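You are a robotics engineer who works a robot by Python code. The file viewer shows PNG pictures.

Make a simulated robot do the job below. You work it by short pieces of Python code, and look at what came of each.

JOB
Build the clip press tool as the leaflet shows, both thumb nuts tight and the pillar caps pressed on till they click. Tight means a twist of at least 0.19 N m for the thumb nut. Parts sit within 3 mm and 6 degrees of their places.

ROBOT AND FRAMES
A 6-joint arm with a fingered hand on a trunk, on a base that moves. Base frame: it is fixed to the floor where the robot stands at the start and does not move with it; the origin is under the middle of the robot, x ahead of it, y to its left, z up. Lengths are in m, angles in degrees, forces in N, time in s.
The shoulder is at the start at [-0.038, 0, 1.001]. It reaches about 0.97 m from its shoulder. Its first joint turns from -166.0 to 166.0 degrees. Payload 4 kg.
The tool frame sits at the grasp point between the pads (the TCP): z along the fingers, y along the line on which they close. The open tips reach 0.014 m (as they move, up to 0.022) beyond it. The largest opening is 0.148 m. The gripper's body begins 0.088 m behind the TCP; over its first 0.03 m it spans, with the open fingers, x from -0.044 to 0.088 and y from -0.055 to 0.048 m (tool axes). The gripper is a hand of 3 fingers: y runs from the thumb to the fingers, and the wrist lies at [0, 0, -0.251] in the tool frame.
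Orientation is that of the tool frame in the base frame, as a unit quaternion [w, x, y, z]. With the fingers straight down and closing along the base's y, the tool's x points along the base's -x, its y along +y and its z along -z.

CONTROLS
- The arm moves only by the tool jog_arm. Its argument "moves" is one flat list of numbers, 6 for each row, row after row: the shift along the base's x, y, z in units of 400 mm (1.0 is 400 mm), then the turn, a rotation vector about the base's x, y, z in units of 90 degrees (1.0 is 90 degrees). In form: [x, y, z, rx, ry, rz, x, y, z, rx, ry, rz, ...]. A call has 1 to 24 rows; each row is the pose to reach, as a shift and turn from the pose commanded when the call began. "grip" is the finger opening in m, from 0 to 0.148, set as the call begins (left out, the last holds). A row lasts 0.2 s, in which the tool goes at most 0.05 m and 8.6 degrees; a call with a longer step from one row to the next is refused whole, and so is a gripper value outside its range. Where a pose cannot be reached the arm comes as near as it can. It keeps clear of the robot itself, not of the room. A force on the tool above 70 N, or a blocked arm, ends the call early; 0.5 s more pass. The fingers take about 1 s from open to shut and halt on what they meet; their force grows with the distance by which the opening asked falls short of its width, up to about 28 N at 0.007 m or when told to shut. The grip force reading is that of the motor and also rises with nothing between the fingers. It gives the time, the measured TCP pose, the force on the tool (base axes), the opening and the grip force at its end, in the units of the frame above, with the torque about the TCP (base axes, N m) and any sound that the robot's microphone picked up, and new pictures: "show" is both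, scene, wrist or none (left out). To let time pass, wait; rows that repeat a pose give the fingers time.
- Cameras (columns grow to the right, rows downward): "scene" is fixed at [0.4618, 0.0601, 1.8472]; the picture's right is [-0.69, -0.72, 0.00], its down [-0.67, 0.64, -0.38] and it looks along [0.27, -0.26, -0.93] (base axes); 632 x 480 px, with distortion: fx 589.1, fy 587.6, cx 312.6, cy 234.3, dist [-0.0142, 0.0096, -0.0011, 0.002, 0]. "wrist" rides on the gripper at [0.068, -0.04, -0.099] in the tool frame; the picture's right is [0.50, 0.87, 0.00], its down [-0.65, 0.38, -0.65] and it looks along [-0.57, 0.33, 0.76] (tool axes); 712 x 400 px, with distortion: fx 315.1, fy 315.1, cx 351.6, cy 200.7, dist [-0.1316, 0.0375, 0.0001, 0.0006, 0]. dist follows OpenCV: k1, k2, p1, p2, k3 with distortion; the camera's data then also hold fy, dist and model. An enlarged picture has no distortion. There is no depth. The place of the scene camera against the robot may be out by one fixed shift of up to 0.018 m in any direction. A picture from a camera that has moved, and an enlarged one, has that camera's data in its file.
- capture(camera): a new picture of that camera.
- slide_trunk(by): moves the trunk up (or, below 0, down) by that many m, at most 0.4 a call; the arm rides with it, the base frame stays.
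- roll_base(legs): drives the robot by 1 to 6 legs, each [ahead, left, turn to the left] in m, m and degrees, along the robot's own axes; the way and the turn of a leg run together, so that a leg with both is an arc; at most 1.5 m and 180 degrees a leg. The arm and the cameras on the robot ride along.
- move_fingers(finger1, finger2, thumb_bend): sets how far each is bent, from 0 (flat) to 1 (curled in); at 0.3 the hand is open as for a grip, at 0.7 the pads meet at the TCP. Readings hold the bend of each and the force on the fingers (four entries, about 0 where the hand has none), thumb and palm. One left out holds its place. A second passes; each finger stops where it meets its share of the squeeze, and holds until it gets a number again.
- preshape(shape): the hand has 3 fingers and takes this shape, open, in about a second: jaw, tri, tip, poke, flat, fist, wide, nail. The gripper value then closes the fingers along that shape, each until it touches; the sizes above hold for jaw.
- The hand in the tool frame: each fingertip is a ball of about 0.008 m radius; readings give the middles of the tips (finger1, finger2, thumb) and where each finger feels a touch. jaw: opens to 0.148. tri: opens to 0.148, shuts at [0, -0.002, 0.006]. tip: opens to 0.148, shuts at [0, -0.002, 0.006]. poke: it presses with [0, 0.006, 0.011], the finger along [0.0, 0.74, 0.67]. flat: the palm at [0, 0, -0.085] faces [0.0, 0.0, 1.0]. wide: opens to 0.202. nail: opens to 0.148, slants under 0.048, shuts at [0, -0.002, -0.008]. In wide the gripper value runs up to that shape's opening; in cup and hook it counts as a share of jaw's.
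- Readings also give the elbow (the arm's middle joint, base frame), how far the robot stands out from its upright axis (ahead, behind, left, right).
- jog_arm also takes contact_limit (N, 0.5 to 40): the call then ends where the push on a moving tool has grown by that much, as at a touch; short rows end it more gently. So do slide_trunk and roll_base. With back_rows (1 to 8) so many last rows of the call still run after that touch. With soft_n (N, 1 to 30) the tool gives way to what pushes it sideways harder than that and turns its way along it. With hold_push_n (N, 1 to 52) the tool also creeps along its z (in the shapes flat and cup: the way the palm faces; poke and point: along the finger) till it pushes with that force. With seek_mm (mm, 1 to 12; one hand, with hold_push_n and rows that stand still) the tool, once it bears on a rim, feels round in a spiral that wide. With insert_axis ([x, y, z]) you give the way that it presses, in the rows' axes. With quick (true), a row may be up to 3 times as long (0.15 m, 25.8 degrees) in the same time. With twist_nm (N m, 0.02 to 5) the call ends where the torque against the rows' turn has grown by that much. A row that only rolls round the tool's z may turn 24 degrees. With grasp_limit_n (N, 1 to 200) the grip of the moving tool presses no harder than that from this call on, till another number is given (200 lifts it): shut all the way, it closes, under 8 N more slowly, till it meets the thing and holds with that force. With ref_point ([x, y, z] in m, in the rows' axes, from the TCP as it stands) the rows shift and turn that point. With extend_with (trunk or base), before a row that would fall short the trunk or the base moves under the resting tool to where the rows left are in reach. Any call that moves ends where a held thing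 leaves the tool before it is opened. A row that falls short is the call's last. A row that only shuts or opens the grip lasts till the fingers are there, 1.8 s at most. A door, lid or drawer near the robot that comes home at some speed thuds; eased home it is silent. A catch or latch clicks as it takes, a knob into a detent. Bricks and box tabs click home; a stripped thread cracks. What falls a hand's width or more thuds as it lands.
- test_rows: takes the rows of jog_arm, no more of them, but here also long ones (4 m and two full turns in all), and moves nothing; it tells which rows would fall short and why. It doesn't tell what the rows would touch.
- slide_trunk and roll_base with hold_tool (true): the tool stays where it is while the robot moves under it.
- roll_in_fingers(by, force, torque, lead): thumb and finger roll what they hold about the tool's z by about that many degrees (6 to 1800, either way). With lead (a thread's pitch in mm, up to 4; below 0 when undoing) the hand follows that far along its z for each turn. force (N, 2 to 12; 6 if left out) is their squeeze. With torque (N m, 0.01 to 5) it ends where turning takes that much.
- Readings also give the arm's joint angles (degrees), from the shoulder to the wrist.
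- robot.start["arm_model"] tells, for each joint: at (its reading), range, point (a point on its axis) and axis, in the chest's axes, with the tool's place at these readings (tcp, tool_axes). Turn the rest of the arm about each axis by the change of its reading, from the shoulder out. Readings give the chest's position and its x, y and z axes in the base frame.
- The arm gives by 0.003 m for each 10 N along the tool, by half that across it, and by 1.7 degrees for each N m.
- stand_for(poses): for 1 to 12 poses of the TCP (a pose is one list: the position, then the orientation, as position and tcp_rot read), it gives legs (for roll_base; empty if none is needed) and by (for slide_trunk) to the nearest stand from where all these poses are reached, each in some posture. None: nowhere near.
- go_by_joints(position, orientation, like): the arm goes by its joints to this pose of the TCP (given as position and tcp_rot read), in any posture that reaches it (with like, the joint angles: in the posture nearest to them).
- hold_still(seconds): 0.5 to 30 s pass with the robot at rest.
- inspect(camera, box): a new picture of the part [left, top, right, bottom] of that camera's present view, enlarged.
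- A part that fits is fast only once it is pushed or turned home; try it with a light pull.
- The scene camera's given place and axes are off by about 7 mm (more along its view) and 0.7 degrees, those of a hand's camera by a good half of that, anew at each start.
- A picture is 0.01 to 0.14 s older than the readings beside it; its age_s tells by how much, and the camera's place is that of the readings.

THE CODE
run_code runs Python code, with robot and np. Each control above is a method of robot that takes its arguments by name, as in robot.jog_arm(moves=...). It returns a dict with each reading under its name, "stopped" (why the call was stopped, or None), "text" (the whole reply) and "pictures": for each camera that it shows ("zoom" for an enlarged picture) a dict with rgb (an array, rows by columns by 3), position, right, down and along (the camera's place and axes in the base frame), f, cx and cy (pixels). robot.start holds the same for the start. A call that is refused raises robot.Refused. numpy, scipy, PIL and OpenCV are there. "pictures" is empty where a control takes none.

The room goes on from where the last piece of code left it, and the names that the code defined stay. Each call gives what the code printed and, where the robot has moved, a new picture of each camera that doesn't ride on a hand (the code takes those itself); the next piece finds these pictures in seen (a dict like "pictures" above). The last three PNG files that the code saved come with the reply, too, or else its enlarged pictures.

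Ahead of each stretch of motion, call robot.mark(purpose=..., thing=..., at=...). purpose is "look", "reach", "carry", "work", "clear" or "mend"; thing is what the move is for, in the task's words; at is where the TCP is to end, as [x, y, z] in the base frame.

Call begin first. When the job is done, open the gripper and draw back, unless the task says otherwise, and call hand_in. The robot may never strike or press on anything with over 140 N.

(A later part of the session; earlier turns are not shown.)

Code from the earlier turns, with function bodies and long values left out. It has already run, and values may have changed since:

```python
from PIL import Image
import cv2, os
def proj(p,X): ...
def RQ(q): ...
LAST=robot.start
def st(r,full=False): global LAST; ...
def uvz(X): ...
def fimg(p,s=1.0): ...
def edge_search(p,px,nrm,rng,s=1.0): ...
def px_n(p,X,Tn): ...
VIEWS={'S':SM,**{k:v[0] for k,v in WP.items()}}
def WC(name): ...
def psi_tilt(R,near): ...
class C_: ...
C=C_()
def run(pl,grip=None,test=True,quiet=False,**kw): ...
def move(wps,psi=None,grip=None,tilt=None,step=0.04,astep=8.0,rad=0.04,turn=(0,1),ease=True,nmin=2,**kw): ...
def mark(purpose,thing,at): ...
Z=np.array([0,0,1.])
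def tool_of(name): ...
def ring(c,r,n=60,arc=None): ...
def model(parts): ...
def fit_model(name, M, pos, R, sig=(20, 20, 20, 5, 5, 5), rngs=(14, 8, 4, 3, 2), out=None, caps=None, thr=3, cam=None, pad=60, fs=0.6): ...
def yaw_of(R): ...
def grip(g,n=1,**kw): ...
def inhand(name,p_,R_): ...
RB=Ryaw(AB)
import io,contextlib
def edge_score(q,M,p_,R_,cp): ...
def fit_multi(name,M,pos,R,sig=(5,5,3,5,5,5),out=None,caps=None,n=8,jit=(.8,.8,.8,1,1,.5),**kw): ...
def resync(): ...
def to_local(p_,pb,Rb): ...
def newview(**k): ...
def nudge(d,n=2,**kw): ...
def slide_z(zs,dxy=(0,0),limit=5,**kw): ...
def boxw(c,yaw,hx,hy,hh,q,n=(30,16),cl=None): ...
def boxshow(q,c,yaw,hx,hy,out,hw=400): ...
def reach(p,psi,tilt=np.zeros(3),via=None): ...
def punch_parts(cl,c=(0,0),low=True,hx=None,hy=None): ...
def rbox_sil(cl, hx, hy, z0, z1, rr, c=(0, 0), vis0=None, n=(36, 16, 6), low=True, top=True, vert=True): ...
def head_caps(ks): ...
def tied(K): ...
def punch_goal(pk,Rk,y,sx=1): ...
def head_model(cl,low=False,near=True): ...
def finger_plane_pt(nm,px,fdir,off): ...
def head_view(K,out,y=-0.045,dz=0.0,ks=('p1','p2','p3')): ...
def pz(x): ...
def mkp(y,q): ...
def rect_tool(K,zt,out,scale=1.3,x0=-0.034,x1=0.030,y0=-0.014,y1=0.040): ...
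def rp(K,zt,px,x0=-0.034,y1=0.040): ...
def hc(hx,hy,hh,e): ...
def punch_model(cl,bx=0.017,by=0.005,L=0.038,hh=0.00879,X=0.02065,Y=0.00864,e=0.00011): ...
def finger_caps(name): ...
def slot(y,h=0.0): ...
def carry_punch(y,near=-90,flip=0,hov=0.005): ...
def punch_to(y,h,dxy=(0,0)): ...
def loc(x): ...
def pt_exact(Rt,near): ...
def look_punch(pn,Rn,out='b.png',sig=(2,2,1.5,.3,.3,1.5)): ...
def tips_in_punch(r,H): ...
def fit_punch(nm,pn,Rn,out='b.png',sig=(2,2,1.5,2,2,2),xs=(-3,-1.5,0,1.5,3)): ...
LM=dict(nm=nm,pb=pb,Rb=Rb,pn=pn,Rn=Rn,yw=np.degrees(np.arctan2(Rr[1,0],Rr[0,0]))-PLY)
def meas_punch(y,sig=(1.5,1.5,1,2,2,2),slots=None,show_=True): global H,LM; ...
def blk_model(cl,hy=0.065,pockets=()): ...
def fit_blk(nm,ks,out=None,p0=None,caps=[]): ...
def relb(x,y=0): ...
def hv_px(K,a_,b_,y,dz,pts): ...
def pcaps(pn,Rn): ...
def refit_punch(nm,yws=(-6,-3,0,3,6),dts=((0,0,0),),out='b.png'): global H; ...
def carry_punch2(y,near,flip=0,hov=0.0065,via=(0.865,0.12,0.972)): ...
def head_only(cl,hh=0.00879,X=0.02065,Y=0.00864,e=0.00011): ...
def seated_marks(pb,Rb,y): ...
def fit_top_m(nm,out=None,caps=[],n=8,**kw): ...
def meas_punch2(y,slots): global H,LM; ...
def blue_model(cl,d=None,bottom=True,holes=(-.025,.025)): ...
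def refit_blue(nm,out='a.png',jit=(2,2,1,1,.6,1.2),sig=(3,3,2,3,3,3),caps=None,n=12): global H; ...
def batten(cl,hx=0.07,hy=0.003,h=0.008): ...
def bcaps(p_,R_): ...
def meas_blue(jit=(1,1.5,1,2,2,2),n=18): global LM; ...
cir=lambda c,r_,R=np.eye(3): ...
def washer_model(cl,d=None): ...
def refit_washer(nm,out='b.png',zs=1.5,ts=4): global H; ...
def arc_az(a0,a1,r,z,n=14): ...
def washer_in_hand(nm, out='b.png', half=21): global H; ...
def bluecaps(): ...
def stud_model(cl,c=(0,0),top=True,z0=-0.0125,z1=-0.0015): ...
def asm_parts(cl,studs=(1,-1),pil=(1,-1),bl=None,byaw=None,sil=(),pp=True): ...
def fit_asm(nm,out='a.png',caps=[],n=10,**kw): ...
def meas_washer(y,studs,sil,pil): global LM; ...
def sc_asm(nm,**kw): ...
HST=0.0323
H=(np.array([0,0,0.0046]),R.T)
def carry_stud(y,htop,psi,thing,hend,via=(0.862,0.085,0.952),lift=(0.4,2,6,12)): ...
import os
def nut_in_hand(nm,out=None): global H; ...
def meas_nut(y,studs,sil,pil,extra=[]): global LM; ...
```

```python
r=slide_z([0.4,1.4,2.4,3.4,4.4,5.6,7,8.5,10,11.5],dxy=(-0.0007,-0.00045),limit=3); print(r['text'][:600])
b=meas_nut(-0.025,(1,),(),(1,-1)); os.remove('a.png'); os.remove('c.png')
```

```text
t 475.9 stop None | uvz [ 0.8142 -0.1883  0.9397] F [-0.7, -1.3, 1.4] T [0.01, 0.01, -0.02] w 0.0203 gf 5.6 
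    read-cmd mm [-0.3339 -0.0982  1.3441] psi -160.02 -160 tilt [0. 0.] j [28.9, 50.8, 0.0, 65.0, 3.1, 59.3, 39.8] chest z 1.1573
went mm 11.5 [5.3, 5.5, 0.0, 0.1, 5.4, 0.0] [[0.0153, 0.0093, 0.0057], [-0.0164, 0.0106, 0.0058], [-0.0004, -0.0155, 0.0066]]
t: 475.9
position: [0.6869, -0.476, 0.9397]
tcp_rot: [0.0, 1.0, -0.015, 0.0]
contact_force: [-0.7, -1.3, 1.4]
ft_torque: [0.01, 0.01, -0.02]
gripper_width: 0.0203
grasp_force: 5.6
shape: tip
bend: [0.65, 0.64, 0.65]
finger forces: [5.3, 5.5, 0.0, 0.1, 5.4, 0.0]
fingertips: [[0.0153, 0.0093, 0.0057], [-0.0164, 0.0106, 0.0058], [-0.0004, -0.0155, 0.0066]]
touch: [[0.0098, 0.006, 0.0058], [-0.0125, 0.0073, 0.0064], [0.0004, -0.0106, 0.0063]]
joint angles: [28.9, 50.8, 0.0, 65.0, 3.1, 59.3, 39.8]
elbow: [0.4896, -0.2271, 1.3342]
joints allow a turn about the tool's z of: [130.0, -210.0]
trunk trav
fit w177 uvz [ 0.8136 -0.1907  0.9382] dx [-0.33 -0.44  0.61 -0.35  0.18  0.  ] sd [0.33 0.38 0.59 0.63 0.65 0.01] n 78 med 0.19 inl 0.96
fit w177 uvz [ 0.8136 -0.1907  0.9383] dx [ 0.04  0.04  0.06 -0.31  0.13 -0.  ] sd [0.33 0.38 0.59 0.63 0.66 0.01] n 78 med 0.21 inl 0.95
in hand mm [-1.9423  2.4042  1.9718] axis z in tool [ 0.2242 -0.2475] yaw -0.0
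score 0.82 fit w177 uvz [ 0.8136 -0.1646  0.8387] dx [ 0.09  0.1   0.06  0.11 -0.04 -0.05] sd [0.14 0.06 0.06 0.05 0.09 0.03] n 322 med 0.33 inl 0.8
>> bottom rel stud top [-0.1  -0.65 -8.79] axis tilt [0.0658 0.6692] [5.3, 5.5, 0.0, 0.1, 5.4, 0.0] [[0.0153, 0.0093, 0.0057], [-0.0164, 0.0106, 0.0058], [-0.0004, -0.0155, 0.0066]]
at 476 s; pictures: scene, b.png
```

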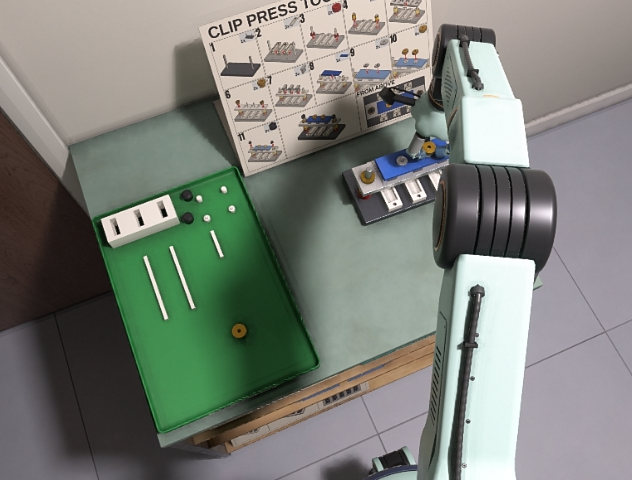

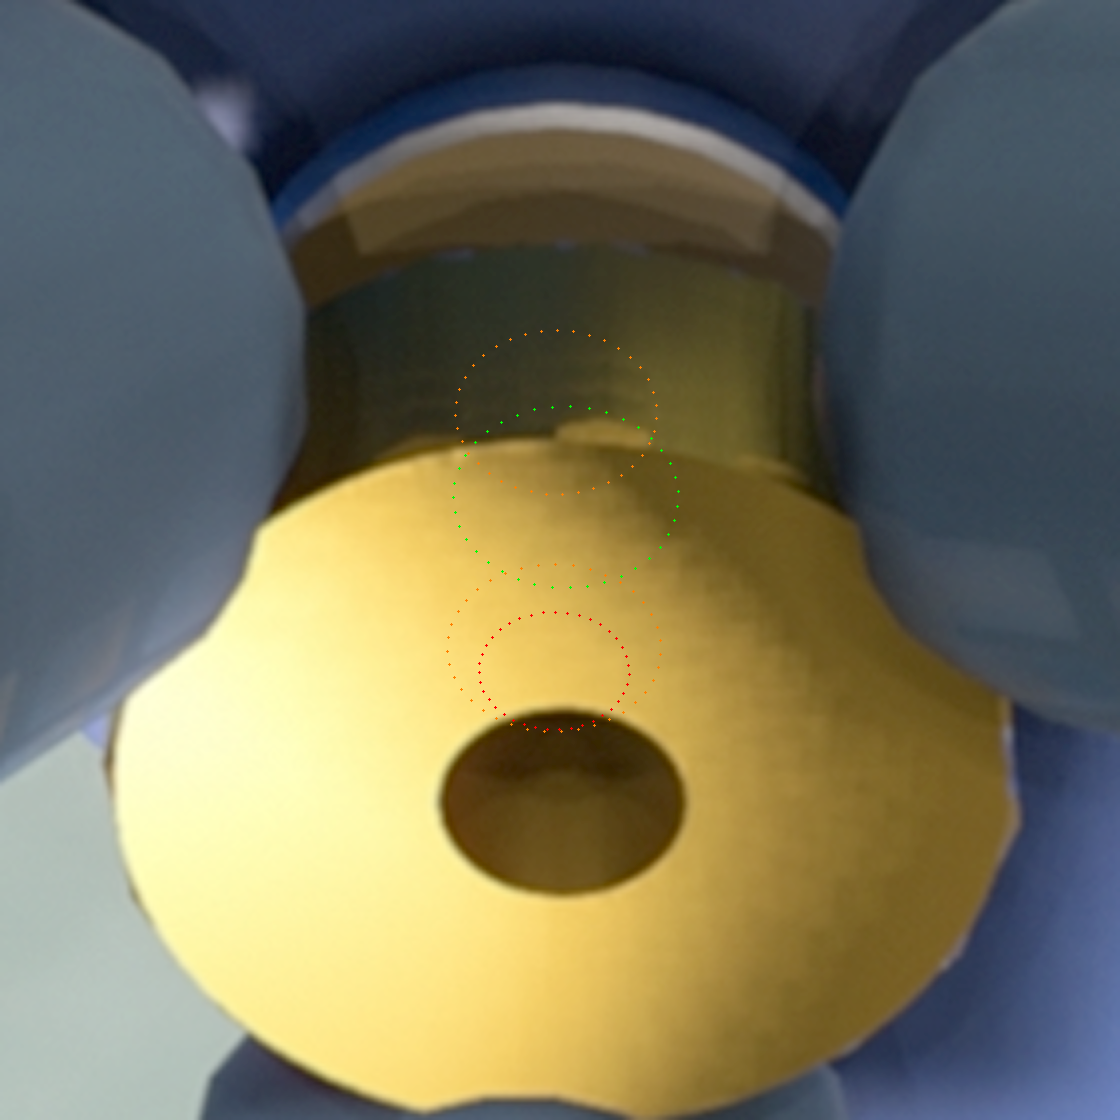

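```python
print(r['text'][600:])
P,R=tool_of(LM['nm']); d=R@np.r_[H[0][:2],0]; print(uvz(d)*1000)
mark('work','thumb nut',C.p+d)
g=C.p+d*0.9-0.0005*Z
r=run([(C.p,C.psi,C.tilt),(C.p+(g-C.p)*0.6,C.psi,C.tilt),(g,C.psi,C.tilt)],grip=0.029)
H=(np.array([0,0,0.002]),H[1])
b=meas_nut(-0.025,(1,),(),(1,-1)); os.remove('a.png')
```

```text
el left (down, up): [-0.301, 0.016]
robot x, y, heading: [0.2863, 0.0169, -21.7]
stands out: [0.63, 0.26, 0.364, 0.365]
chest position: [0.2448, 0.0331, 1.1573]
chest axes: [[0.9258, -0.3654, -0.0966], [0.3671, 0.9302, 0.0], [0.0899, -0.0354, 0.9953]]
[-1.0001 -2.9245 -0.0002]
t 477.3 stop None | uvz [ 0.813  -0.1899  0.9385] F [-0.6, -0.5, 0.7] T [-0.01, 0.01, 0.03] w 0.029 gf 0.0 
    read-cmd mm [-0.6066  0.8832  0.6443] psi -160.02 -160 tilt [0.1071 0.0408] j [29.1, 50.9, 0.0, 65.0, 3.1, 59.3, 39.6] chest z 1.1573
fit w178 uvz [ 0.8134 -0.1895  0.9387] dx [ 0.65  0.09  0.98  0.18  3.94 -0.  ] sd [0.38 0.45 0.69 1.01 0.9  0.01] n 78 med 0.78 inl 0.53
fit w178 uvz [ 0.8126 -0.1908  0.9385] dx [-0.81 -1.26 -0.2  -0.81  1.12  0.  ] sd [0.31 0.34 0.54 0.68 0.68 0.01] n 78 med 0.33 inl 0.83
in hand mm [-0.5473  1.0499  1.2162] axis z in tool [ 1.3301 -0.3828] yaw 0.0
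score 0.83 fit w178 uvz [ 0.8126 -0.1649  0.8389] dx [ 0.1   0.1   0.07  0.11 -0.04 -0.05] sd [0.14 0.06 0.06 0.05 0.09 0.03] n 317 med 0.29 inl 0.81
>> bottom rel stud top [-0.21 -0.65 -8.76] axis tilt [1.075  1.2014] [0.0, 0.1, 0.0, 0.0, 0.0, 0.0] [[0.0188, 0.0107, 0.0057], [-0.0194, 0.0099, 0.0061], [-0.0005, -0.0221, 0.006]]
at 477 s; pictures: scene, c.png, b.png
```

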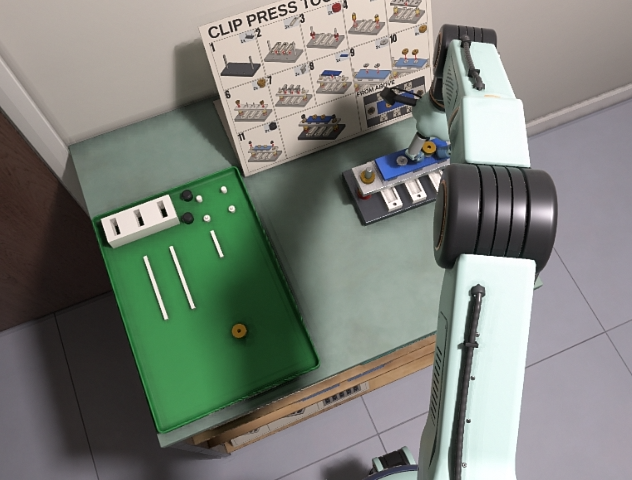

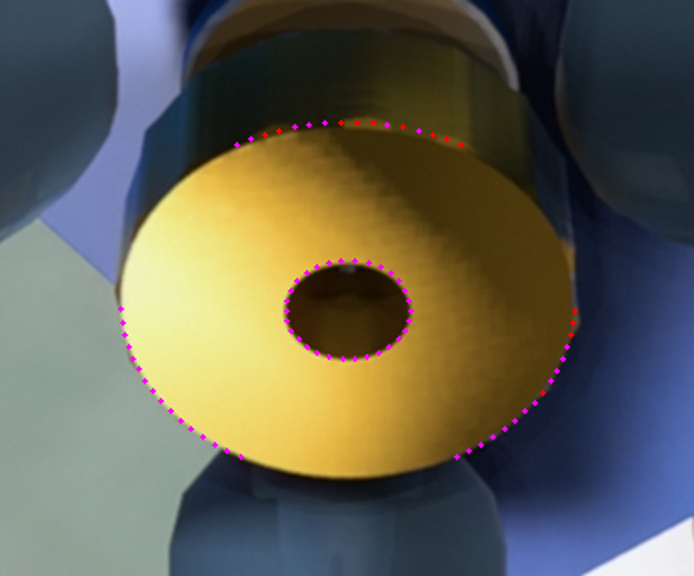

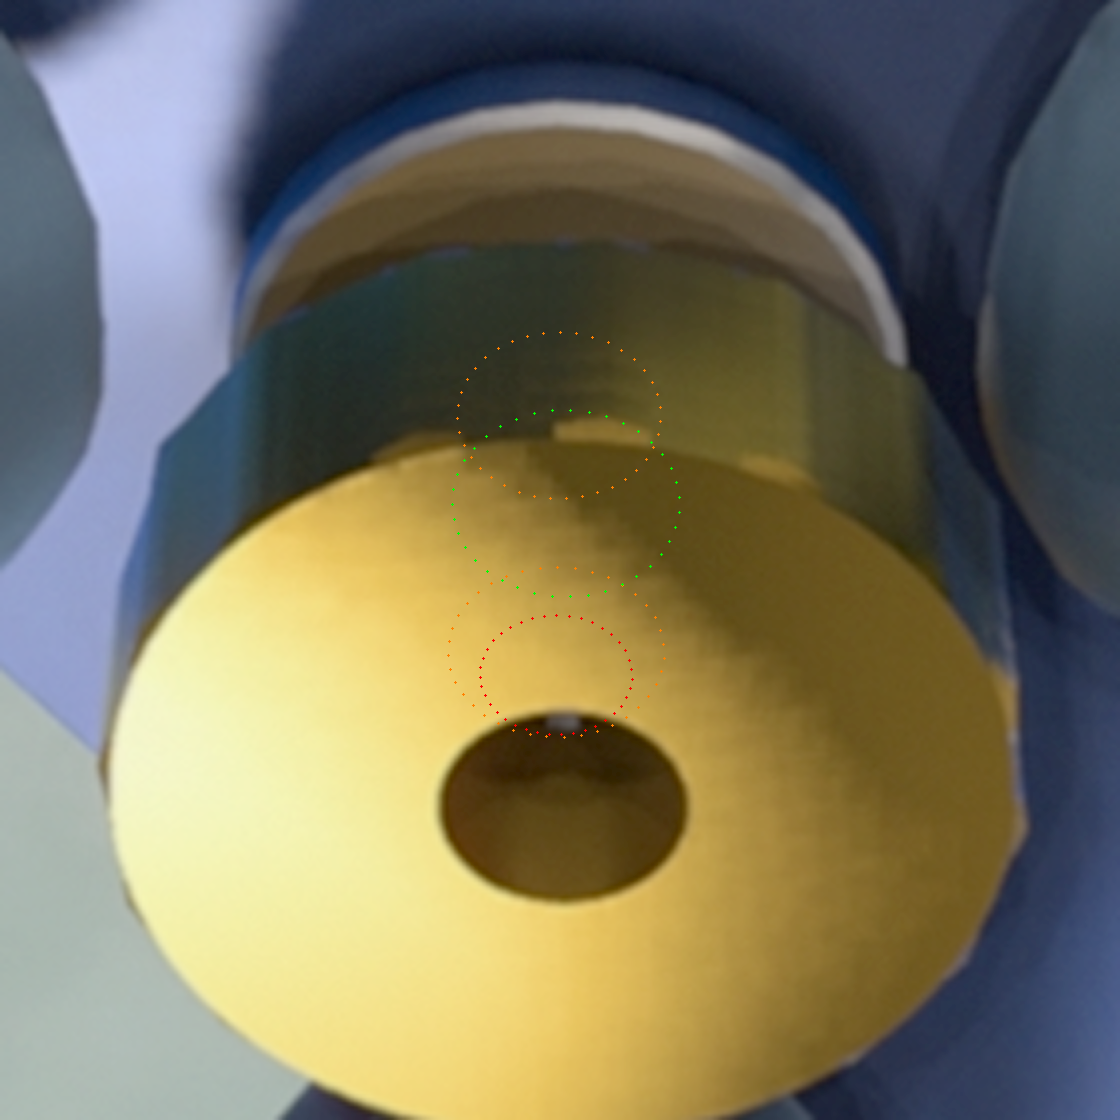

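```python
mark('work','thumb nut',C.p-0.003*Z)
r=robot.roll_in_fingers(by=360,force=6,torque=0.24,lead=1.0); st(r); print(r['text'])
resync()
b=meas_nut(-0.025,(1,),(),(1,-1)); os.remove('a.png')
```

```text
t 504.3 stop None | uvz [ 0.8125 -0.1897  0.9376] F [0.0, -0.2, 0.5] T [0.05, -0.01, 0.03] w 0.0304 gf 0.2 
t: 504.3
position: [0.6848, -0.4767, 0.9376]
tcp_rot: [0.0, 1.0, -0.016, -0.001]
contact_force: [0.0, -0.2, 0.5]
mean force: [-0.07, 0.08, 0.06]
ft_torque: [0.05, -0.01, 0.03]
gripper_width: 0.0304
grasp_force: 0.2
shape: tip
bend: [0.62, 0.62, 0.62]
finger forces: [0.0, 0.0, 0.0, 0.0, 0.0, 0.0]
fingertips: [[0.0205, 0.012, 0.0057], [-0.0205, 0.012, 0.0059], [0.0006, -0.0237, 0.006]]
joint angles: [29.0, 51.2, 0.0, 64.6, 2.9, 59.5, 39.8]
elbow: [0.4928, -0.23, 1.3303]
trunk travel left (down, up): [-0.301, 0.016]
robot x, y, heading: [0.2863, 0.0169, -21.7]
stands out: [0.63, 0.26, 0.364, 0.367]
chest position: [0.2449, 0.033, 1.1573]
chest axes: [[0.9258, -0.3653, -0.0968], [0.367, 0.9302, 0.0], [0.09, -0.0355, 0.9953]]
fingers rolled: 360.0
strokes: 4
fit w179 uvz [ 0.8132 -0.1921  0.9367] dx [-0.43  0.34  1.   -0.18 -0.2   0.  ] sd [0.3  0.34 0.52 0.54 0.61 0.01] n 78 med 0.14 inl 0.9
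fit w179 uvz [ 0.8133 -0.192   0.9368] dx [ 0.05  0.05  0.08 -0.18 -0.29  0.  ] sd [0.31 0.35 0.54 0.56 0.61 0.01] n 78 med 0.19 inl 0.94
in hand mm [-0.7781  0.5557  0.1328] axis z in tool [-0.2103 -0.2626] yaw 0.0
score 0.83 fit w179 uvz [ 0.8133 -0.166   0.8383] dx [ 0.09  0.11  0.08  0.13 -0.03 -0.07] sd [0.14 0.06 0.06 0.05 0.09 0.03] n 321 med 0.29 inl 0.82
>> bottom rel stud top [-0.13 -0.62 -9.8 ] axis tilt [-0.0579  0.5385] [0.0, 0.0, 0.0, 0.0, 0.0, 0.0] [[0.0205, 0.012, 0.0057], [-0.0205, 0.012, 0.0059], [0.0006, -0.0237, 0.006]]
at 504 s; pictures: scene, c.png, b.png
```

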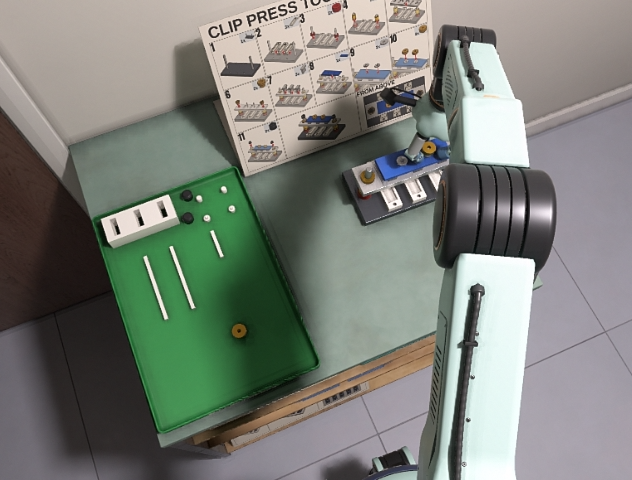

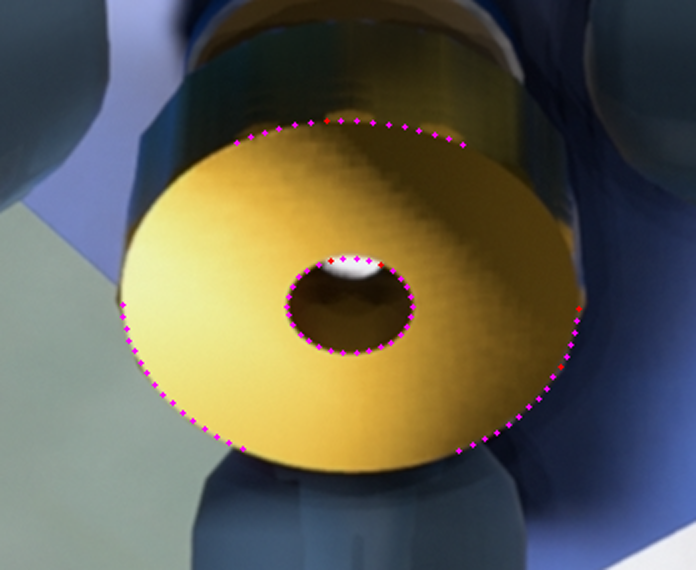

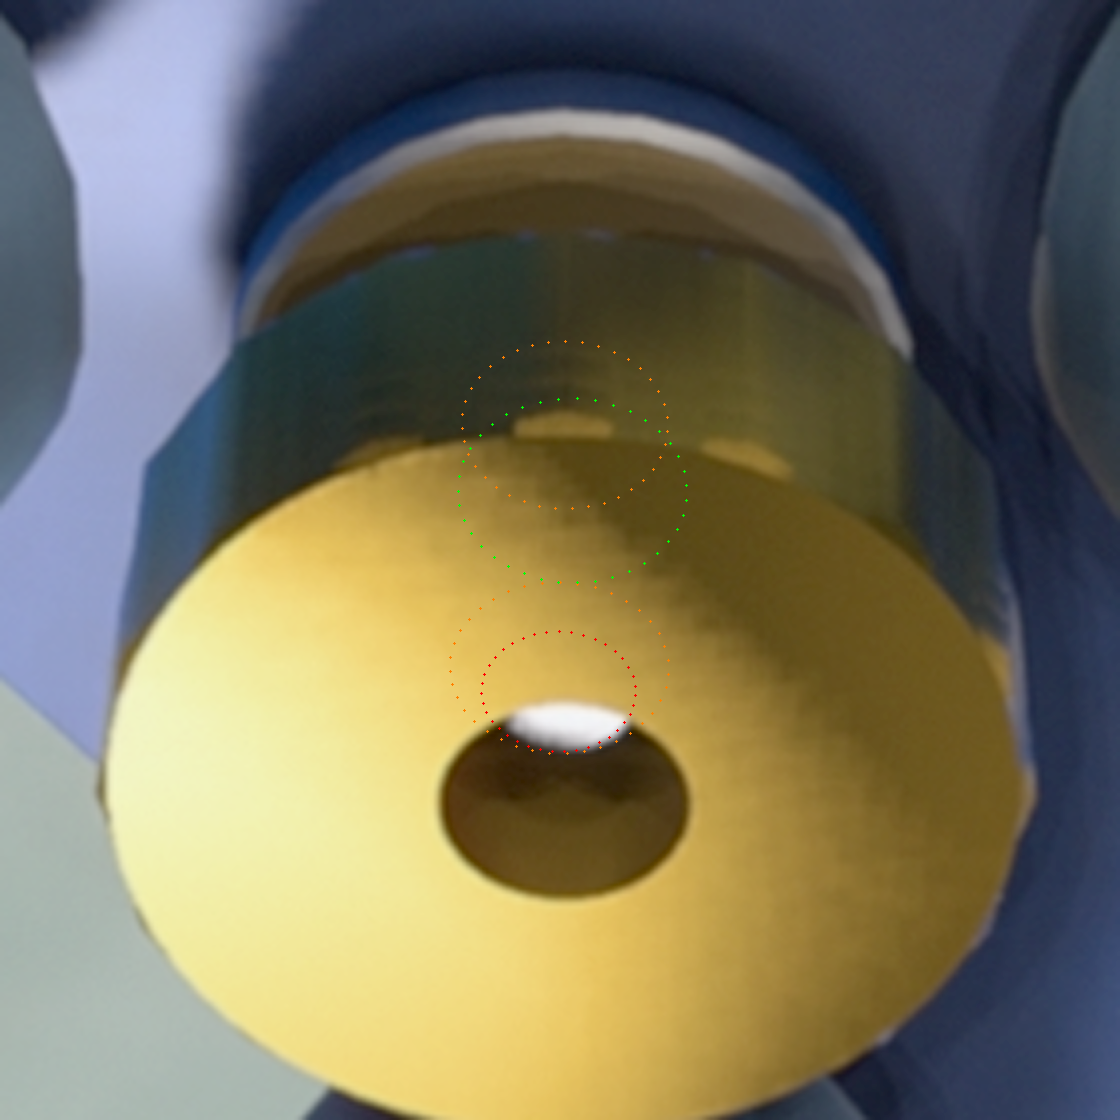

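```python
PB1,RB1=LM['pb'],LM['Rb']
r=robot.roll_in_fingers(by=1260,force=8,torque=0.25,lead=0.9); st(r); print(r['text'])
resync(); print(C.psi)
H=(np.array([-0.0005,0.0005,0.001]),H[1])
b=meas_nut(-0.025,(1,),(),(1,-1))
```

```text
t 564.2 stop None | uvz [ 0.8137 -0.1908  0.9315] F [-0.5, 0.6, -0.5] T [0.03, -0.01, -0.01] w 0.0293 gf 0.1 
t: 564.2
position: [0.6855, -0.4781, 0.9315]
tcp_rot: [0.005, -0.556, 0.831, -0.001]
contact_force: [-0.5, 0.6, -0.5]
mean force: [-0.28, 0.1, 0.28]
ft_torque: [0.03, -0.01, -0.01]
gripper_width: 0.0293
grasp_force: 0.1
shape: tip
bend: [0.62, 0.63, 0.62]
finger forces: [0.0, 0.1, 0.0, 0.1, 0.0, 0.0]
fingertips: [[0.0187, 0.0105, 0.0055], [-0.0187, 0.0121, 0.0063], [0.0, -0.0218, 0.0059]]
joint angles: [29.4, 51.4, 0.0, 65.2, 3.9, 58.4, 149.6]
elbow: [0.4883, -0.231, 1.3308]
trunk travel left (down, up): [-0.301, 0.016]
robot x, y, heading: [0.2863, 0.0169, -21.7]
stands out: [0.619, 0.26, 0.364, 0.409]
chest position: [0.2449, 0.033, 1.1573]
chest axes: [[0.9258, -0.3653, -0.0968], [0.367, 0.9302, 0.0], [0.09, -0.0355, 0.9953]]
fingers rolled: 1010.0
strokes: 7
-270.73063421642246
fit w180 uvz [ 0.8108 -0.1892  0.9298] dx [-1.03  0.54 -1.41 -2.53  0.69 -0.  ] sd [0.63 1.05 1.41 1.32 1.89 0.01] n 78 med 1.2 inl 0.4
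fit w180 uvz [ 0.8103 -0.1886  0.9289] dx [-0.56  0.63 -0.87 -0.3  -0.41 -0.  ] sd [0.59 1.   1.35 1.51 1.83 0.01] n 78 med 1.15 inl 0.45
in hand mm [-1.6388  2.1143  3.2687] axis z in tool [-0.2942  0.4139] yaw -0.0
score 0.76 fit w180 uvz [ 0.8115 -0.1634  0.837 ] dx [-0.01  0.11 -0.07  0.06 -0.01 -0.01] sd [0.13 0.1  0.08 0.05 0.09 0.02] n 403 med 0.43 inl 0.75
>> bottom rel stud top [ -1.17   0.15 -16.49] axis tilt [-0.8247  0.1733] [0.0, 0.1, 0.0, 0.1, 0.0, 0.0] [[0.0187, 0.0105, 0.0055], [-0.0187, 0.0121, 0.0063], [0.0, -0.0218, 0.0059]]
at 564 s; pictures: scene, c.png, a.png, b.png
```

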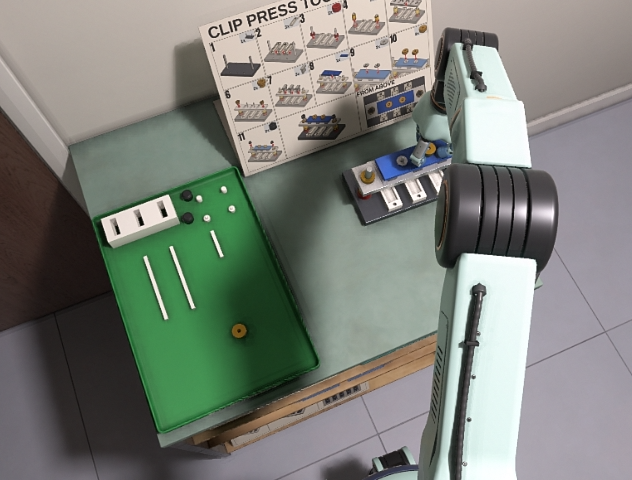

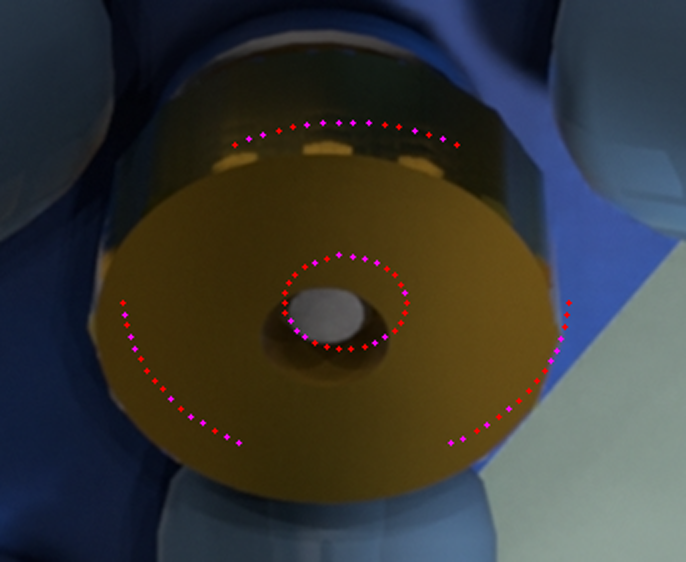

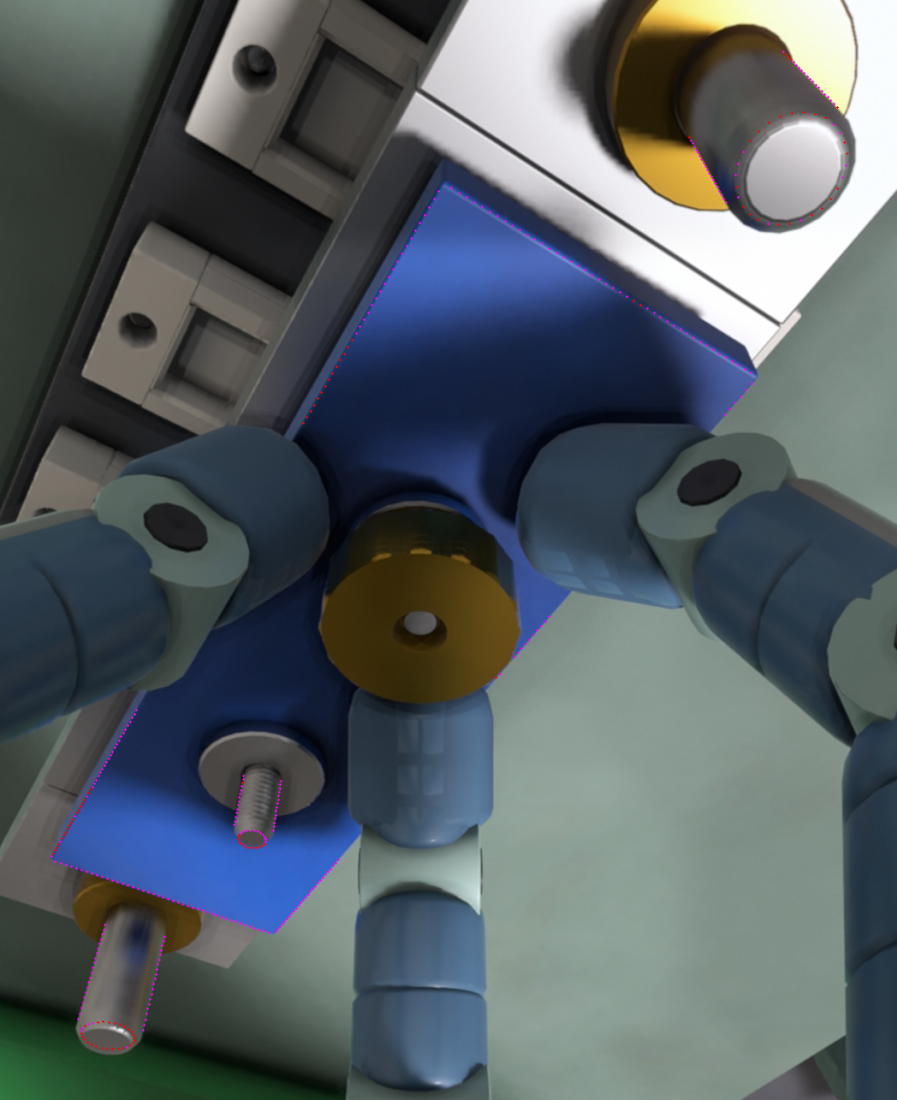

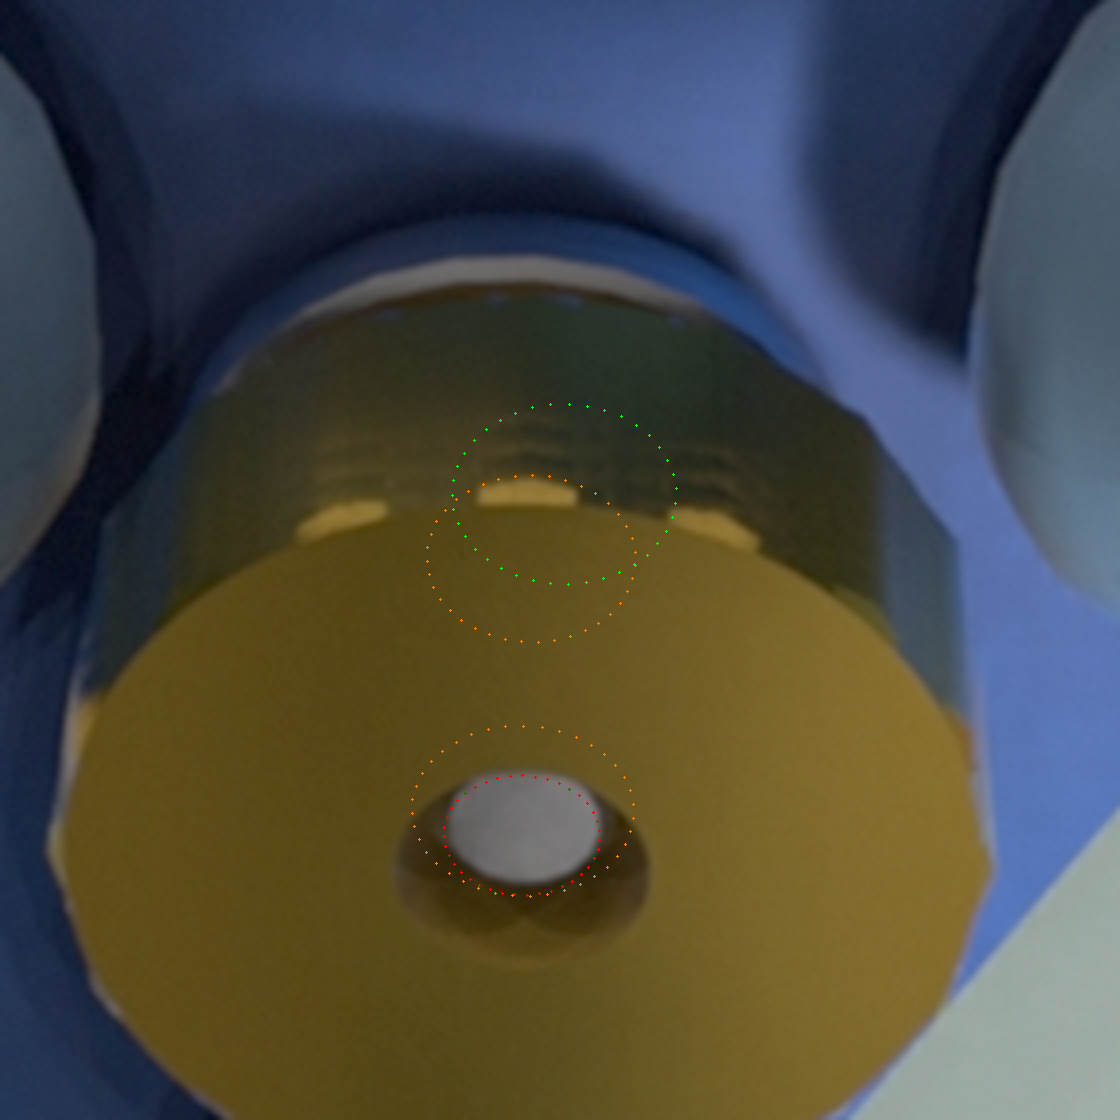

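```python
print({k:v for k,v in r.items() if k not in ('text','pictures')})
nm=LM['nm']; pb,Rb=LM['pb'],LM['Rb']
MN2=model([ring((0,0,0),0.0122,60),ring((0,0,0),0.00335,24)])
pr,Rr=fit_multi(nm,MN2,pb+Rb@slot(-0.025,0.034),Rb,sig=(1,1,2,.5,.5,.01),out='c.png',jit=(.5,.5,.7,0,0,0),n=6); print((to_local(pr,pb,Rb)-slot(-0.025,0))*1000); H=inhand(nm,pr,Rr)
print('base',uvz(pb),yaw_of(Rb),yaw_of(RB))
print(open('now.json').read()[:1500])
```

```text
{'stopped': None, 't': 564.2, 'position': [0.6855, -0.4781, 0.9315], 'tcp_rot': [0.005, -0.556, 0.831, -0.001], 'contact_force': [-0.5, 0.6, -0.5], 'mean force': [-0.28, 0.1, 0.28], 'ft_torque': [0.03, -0.01, -0.01], 'gripper_width': 0.0293, 'grasp_force': 0.1, 'shape': 'tip', 'bend': [0.62, 0.63, 0.62], 'finger forces': [0.0, 0.1, 0.0, 0.1, 0.0, 0.0], 'fingertips': [[0.0187, 0.0105, 0.0055], [-0.0187, 0.0121, 0.0063], [0.0, -0.0218, 0.0059]], 'joint angles': [29.4, 51.4, 0.0, 65.2, 3.9, 58.4, 149.6], 'elbow': [0.4883, -0.231, 1.3308], 'trunk travel left (down, up)': [-0.301, 0.016], 'robot x, y, heading': [0.2863, 0.0169, -21.7], 'stands out': [0.619, 0.26, 0.364, 0.409], 'chest position': [0.2449, 0.033, 1.1573], 'chest axes': [[0.9258, -0.3653, -0.0968], [0.367, 0.9302, 0.0], [0.09, -0.0355, 0.9953]], 'fingers rolled': 1010.0, 'strokes': 7}
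score 0.78 fit w180 uvz [ 0.8119 -0.1893  0.9336] dx [ 0.   -0.01  0.02 -0.02 -0.07 -0.  ] sd [0.15 0.27 0.37 0.36 0.36 0.01] n 84 med 0.3 inl 0.83
[ 0.252  -0.5084 34.5087]
in hand mm [-0.922   0.4632 -1.4245] axis z in tool [-0.204 -0.145] yaw -89.28
base [ 0.8115 -0.1634  0.837 ] -1.3478503729573204 -1.221196349808149
{"scene": "pics/5434_scene"}
at 564 s; pictures: c.png
```

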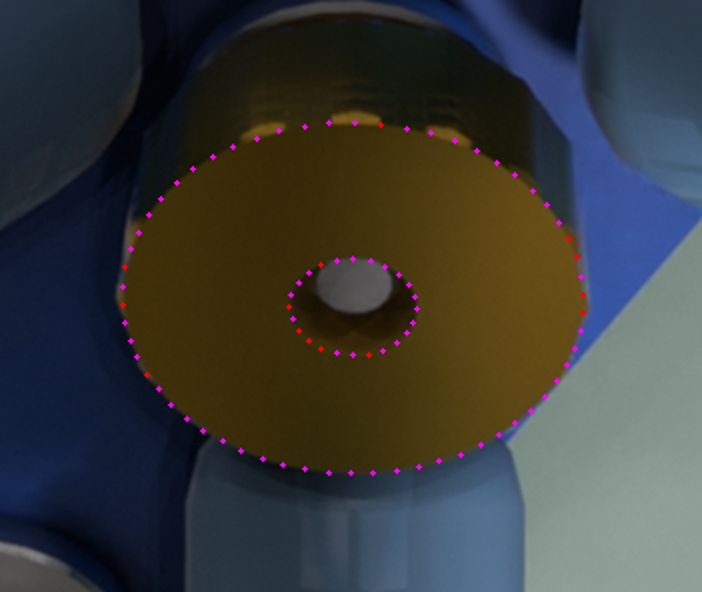

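```python
P,R=tool_of(nm); d=R@np.r_[H[0][:2],0]; print(uvz(d)*1000)
mark('work','thumb nut',C.p+d+0.003*Z)
r=move([C.p+d+0.003*Z],psi=-205,tilt=np.zeros(3),astep=20,grip=0.032)
nm=newview(); P,R=tool_of(nm)
pr,Rr=fit_multi(nm,MN2,P+np.array([0,0,-0.0015]),Rb,sig=(2,2,2,.5,.5,.01),out='c.png',jit=(1,1,1,0,0,0),n=8); H=inhand(nm,pr,Rr)
```

```text
[-0.4531  0.927   0.002 ]
t 565.7 stop None | uvz [ 0.8125 -0.1897  0.9355] F [0.3, 0.0, -0.3] T [0.01, 0.03, 0.02] w 0.033 gf 0.2 
    read-cmd mm [-0.715  0.115  0.998] psi -204.56 -205.0 tilt [-0.229   0.0057] j [29.0, 50.9, 0.0, 65.6, 2.9, 58.5, 84.4] chest z 1.1573
score 0.9 fit w181 uvz [ 0.8114 -0.1904  0.9346] dx [ 0.03  0.01  0.03 -0.02  0.08  0.  ] sd [0.36 0.07 0.44 0.4  0.4  0.01] n 84 med 0.21 inl 0.95
in hand mm [0.9067 0.712  1.0593] axis z in tool [0.4172 0.2532] yaw -23.31
at 566 s; pictures: scene, c.png
```

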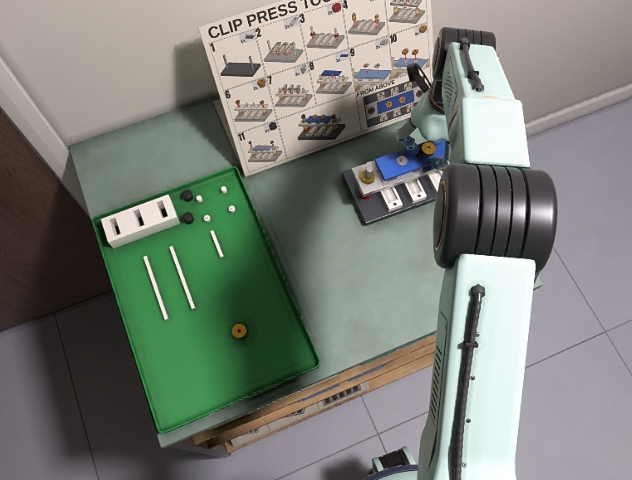

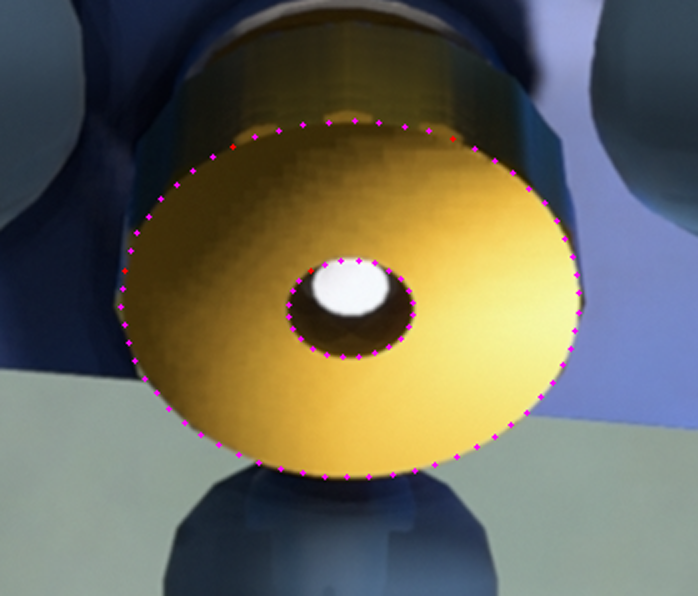

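```python
def rib_phase(nm,pr,Rr=None):
    q=WC(nm); g=q['rgb'].astype(float).sum(2); a0=np.degrees(np.arctan2(*(q['position']-pr)[[1,0]]))
    az=a0+np.arange(-36,36,0.5); pts=pr+0.01245*np.stack([np.cos(np.radians(az)),np.sin(np.radians(az)),0*az],1)
    px=proj(q,pts).astype(np.float32); red=q['rgb'][...,0].astype(np.float32)
    val=cv2.remap(red,px[:,0][None],px[:,1][None],cv2.INTER_LINEAR)[0]; val-=np.polyval(np.polyfit(az,val,2),az)
    c=(val*np.exp(1j*np.radians(az*16))).sum(); return round(float(np.degrees(np.angle(c))/16%22.5),1),round(abs(c)/len(az),1)
print('ribs',rib_phase(nm,pr)); PRN=pr.copy()
r=grip(0.0,n=3,grasp_limit_n=200)
def twist(deg,step,lim,dz=0,**kw):
    n=int(round(abs(deg)/step)); pl=[(C.p+dz*Z*i/n,C.psi+deg*i/n,C.tilt) for i in range(1,n+1)]
    ps0=C.psi; r=run(pl,twist_nm=lim,quiet=True,**kw); ps=psi_tilt(RQ(r['tcp_rot']),C.psi)[0]
    print('   turned',round(ps-ps0,1),'Tz',r['ft_torque'][2],'ff',r['finger forces'],r['fingertips'],{k:v for k,v in r.items() if 'sound' in k or 'hear' in k or 'micro' in k}); return r
r=twist(-30,1.5,0.24)
```

```text
ribs (6.9, np.float64(16.3))
t 567.9 stop None | uvz [ 0.8125 -0.19    0.9352] F [0.3, -1.8, -0.1] T [-0.02, -0.05, -0.01] w 0.0205 gf 19.2 
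    tips [[0.0147, 0.0092, 0.0062], [-0.0143, 0.0071, 0.0049], [0.0006, -0.0167, 0.0045]] ff [19.0, 16.3, 0.1, 0.0, 17.5] touch [[0.0116, 0.0073, 0.0063], [-0.0102, 0.005, 0.0054], [0.0004, -0.0119, 0.0048]]
t 572.3 stop None | uvz [ 0.8129 -0.1899  0.9357] F [-0.1, 0.0, -1.8] T [-0.04, 0.0, 0.05] w 0.0201 gf 24.3 
   turned -29.9 Tz 0.05 ff [18.0, 16.1, 0.0, 0.0, 17.5, 0.0] [[0.0155, 0.008, 0.0062], [-0.0143, 0.0071, 0.0049], [0.0006, -0.0167, 0.0045]] {}
at 572 s; pictures: scene
```

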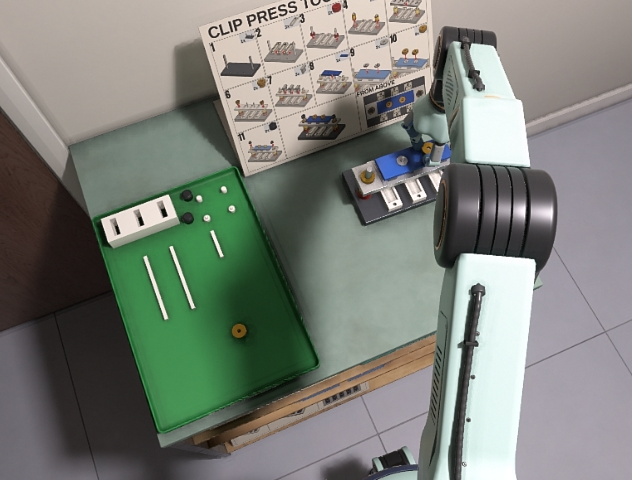

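```python
r=twist(-48,3,0.20)
```

```text
t 575.8 stop None | uvz [ 0.8137 -0.1894  0.9343] F [0.8, -0.2, -0.2] T [-0.02, 0.0, 0.04] w 0.0207 gf 28.1 
   turned -47.6 Tz 0.04 ff [26.3, 23.9, 0.1, 0.0, 25.4, 0.0] [[0.0155, 0.008, 0.0062], [-0.0131, 0.0097, 0.0039], [0.0006, -0.0167, 0.0045]] {}
at 576 s; pictures: scene
```

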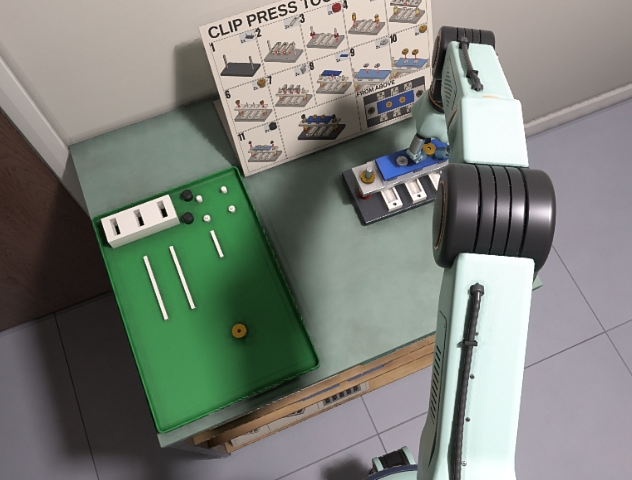

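```python
def stud_depth(nm,pr,out='b.png'):
    q=WC(nm); fimg(VIEWS[nm]); q['_f1.0']=VIEWS[nm]['_f1.0']; cl=q['position']-pr; a0=np.degrees(np.arctan2(cl[1],cl[0]))
    M=model([arc_az(a0+180-110,a0+180+110,0.0021,0,24)]); best=None
    for z0 in (-0.003,-0.002,-0.001,0):
        with contextlib.redirect_stdout(io.StringIO()):
            p_,_=fit_model(nm,M,pr+z0*Z,np.eye(3),sig=(.05,.05,2,.01,.01,.01),rngs=(5,3,2),cam=q,fs=0.5)
        sc=edge_score(q,M,p_,np.eye(3),[]); g=edge_search(q,*px_n(q,p_+M[0],M[1]),2)[1].mean()
        if best is None or g>best[0]: best=(g,p_)
    c=proj(q,pr)[0]; w=140; cr=q['rgb'][int(c[1])-w-30:int(c[1])+w-30,int(c[0])-w:int(c[0])+w]; im=cv2.resize(cr,None,fx=3,fy=3,interpolation=cv2.INTER_CUBIC); im=(255*(im/255.)**0.7).astype(np.uint8)
    for pts,col in ((cir(best[1],0.0021),(255,0,0)),(cir(pr,0.00335),(0,255,0)),(cir(pr,0.0122),(0,255,0))):
        for a_ in proj(q,pts): cv2.circle(im,(int((a_[0]-int(c[0])+w+.5)*3),int((a_[1]-int(c[1])+w+30+.5)*3)),1,col,-1)
    Image.fromarray(im).save(out); print('stud top under nut top mm',round((pr[2]-best[1][2])*1000,2)); return pr[2]-best[1][2]
stud_depth(nm,PRN,'a.png')
def nut_look(out='b.png'):
    global H
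    nm=newview(); P,R=tool_of(nm); q=WC(nm); fimg(VIEWS[nm]); q['_f1.0']=VIEWS[nm]['_f1.0']; Rm=R@np.diag([1,-1,-1.])
    M=model([arc_az(-a-h_,-a+h_,0.0122,0,16) for a,h_ in ((90,30),(210,30),(330,28))]+[arc_az(30+40,30+320,0.00335,0,26)])
    best=None; rs=np.random.RandomState(1)
    for i in range(10):
        with contextlib.redirect_stdout(io.StringIO()):
            p_,R_=fit_model(nm,M,P+R@(H[0]+rs.randn(3)*0.001*(i>0)),Rm,sig=(3,3,3,.4,.4,.01),rngs=(12,6,3,2) if i%2 else (5,3,2),cam=q,fs=0.5)
        sc=edge_score(q,M,p_,R_,[])
        if best is None or sc>best[0]: best=(sc,p_,R_)
    print('score',round(best[0],2),uvz(best[1])); H=inhand(nm,best[1],best[2]); stud_depth(nm,best[1],out); print('ribs',rib_phase(nm,best[1])); return nm,best[1]
nm,pr=nut_look()
```

```text
stud top under nut top mm 2.08
score 0.77 [ 0.8115 -0.1911  0.934 ]
in hand mm [0.3745 0.5939 0.9766] axis z in tool [0.0377 0.244 ] yaw 0.0
stud top under nut top mm 1.91
ribs (0.8, np.float64(19.6))
at 576 s; pictures: a.png, b.png
```

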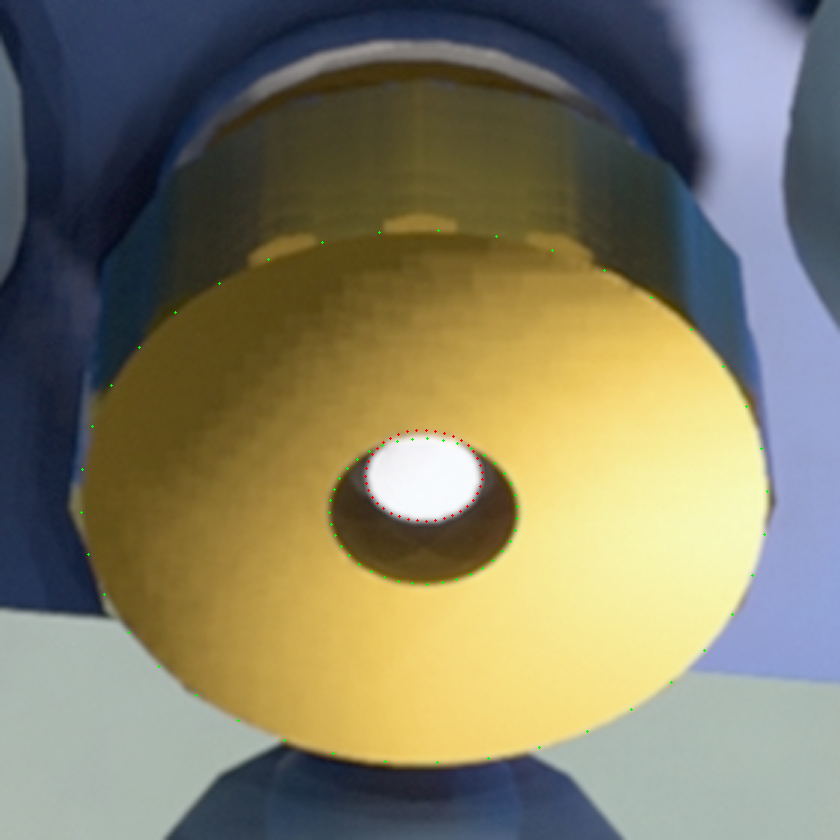

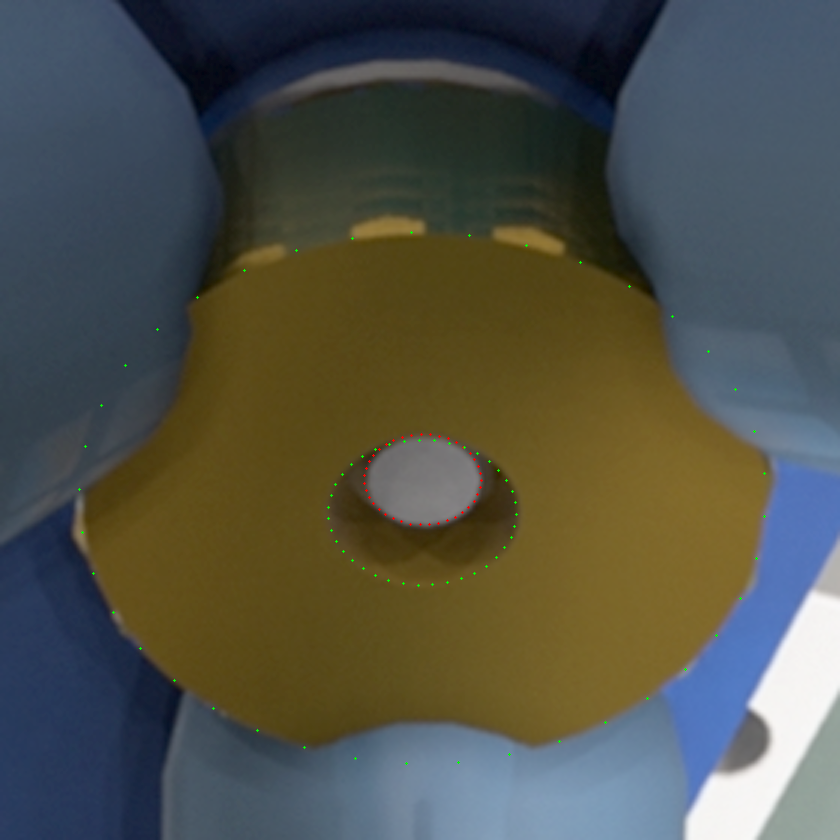

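```python
def unwind(psi,d=np.zeros(3),g=0.030):
    n=int(np.ceil(abs(psi-C.psi)/20)); fr=np.r_[0,0,(np.arange(1,n+1)/n)]
    r=run([(C.p+d*f,C.psi+(psi-C.psi)*f,C.tilt) for f in fr],grip=g,quiet=True); return r
r=unwind(-135)
r=grip(0.0,n=1,grasp_limit_n=14)
r=twist(-147,6.125,0.11)
```

```text
t 578.9 stop None | uvz [ 0.8122 -0.1902  0.9355] F [0.7, 0.7, -0.1] T [0.03, -0.01, -0.01] w 0.0299 gf 0.1 
t 580.2 stop None | uvz [ 0.8123 -0.1901  0.9359] F [0.1, -0.2, -0.2] T [-0.02, 0.01, 0.06] w 0.0188 gf 14.2 
    tips [[0.0148, 0.0081, 0.0062], [-0.0149, 0.0091, 0.0056], [0.0003, -0.016, 0.0063]] ff [13.2, 13.7, 0.1, 0.0, 12.6] touch [[0.0105, 0.0062, 0.0051], [-0.0109, 0.006, 0.0061], [-0.0001, -0.0107, 0.0057]]
t 582.5 stop stopped in row 8: the torque grew by the amount asked; the commanded pose is now the measured one | uvz [ 0.8129 -0.1898  0.9359] F [-1.0, 0.6, 0.0] T [-0.05, 0.01, 0.13] w 0.0188 gf 13.6 
    stopped in row 8: the torque grew by the amount asked; the commanded pose is now the measured one
   turned -40.4 Tz 0.13 ff [14.1, 14.2, 0.1, 0.0, 13.5, 0.0] [[0.0148, 0.0081, 0.0062], [-0.0149, 0.0091, 0.0056], [0.0003, -0.016, 0.0063]] {}
at 583 s; pictures: scene
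```

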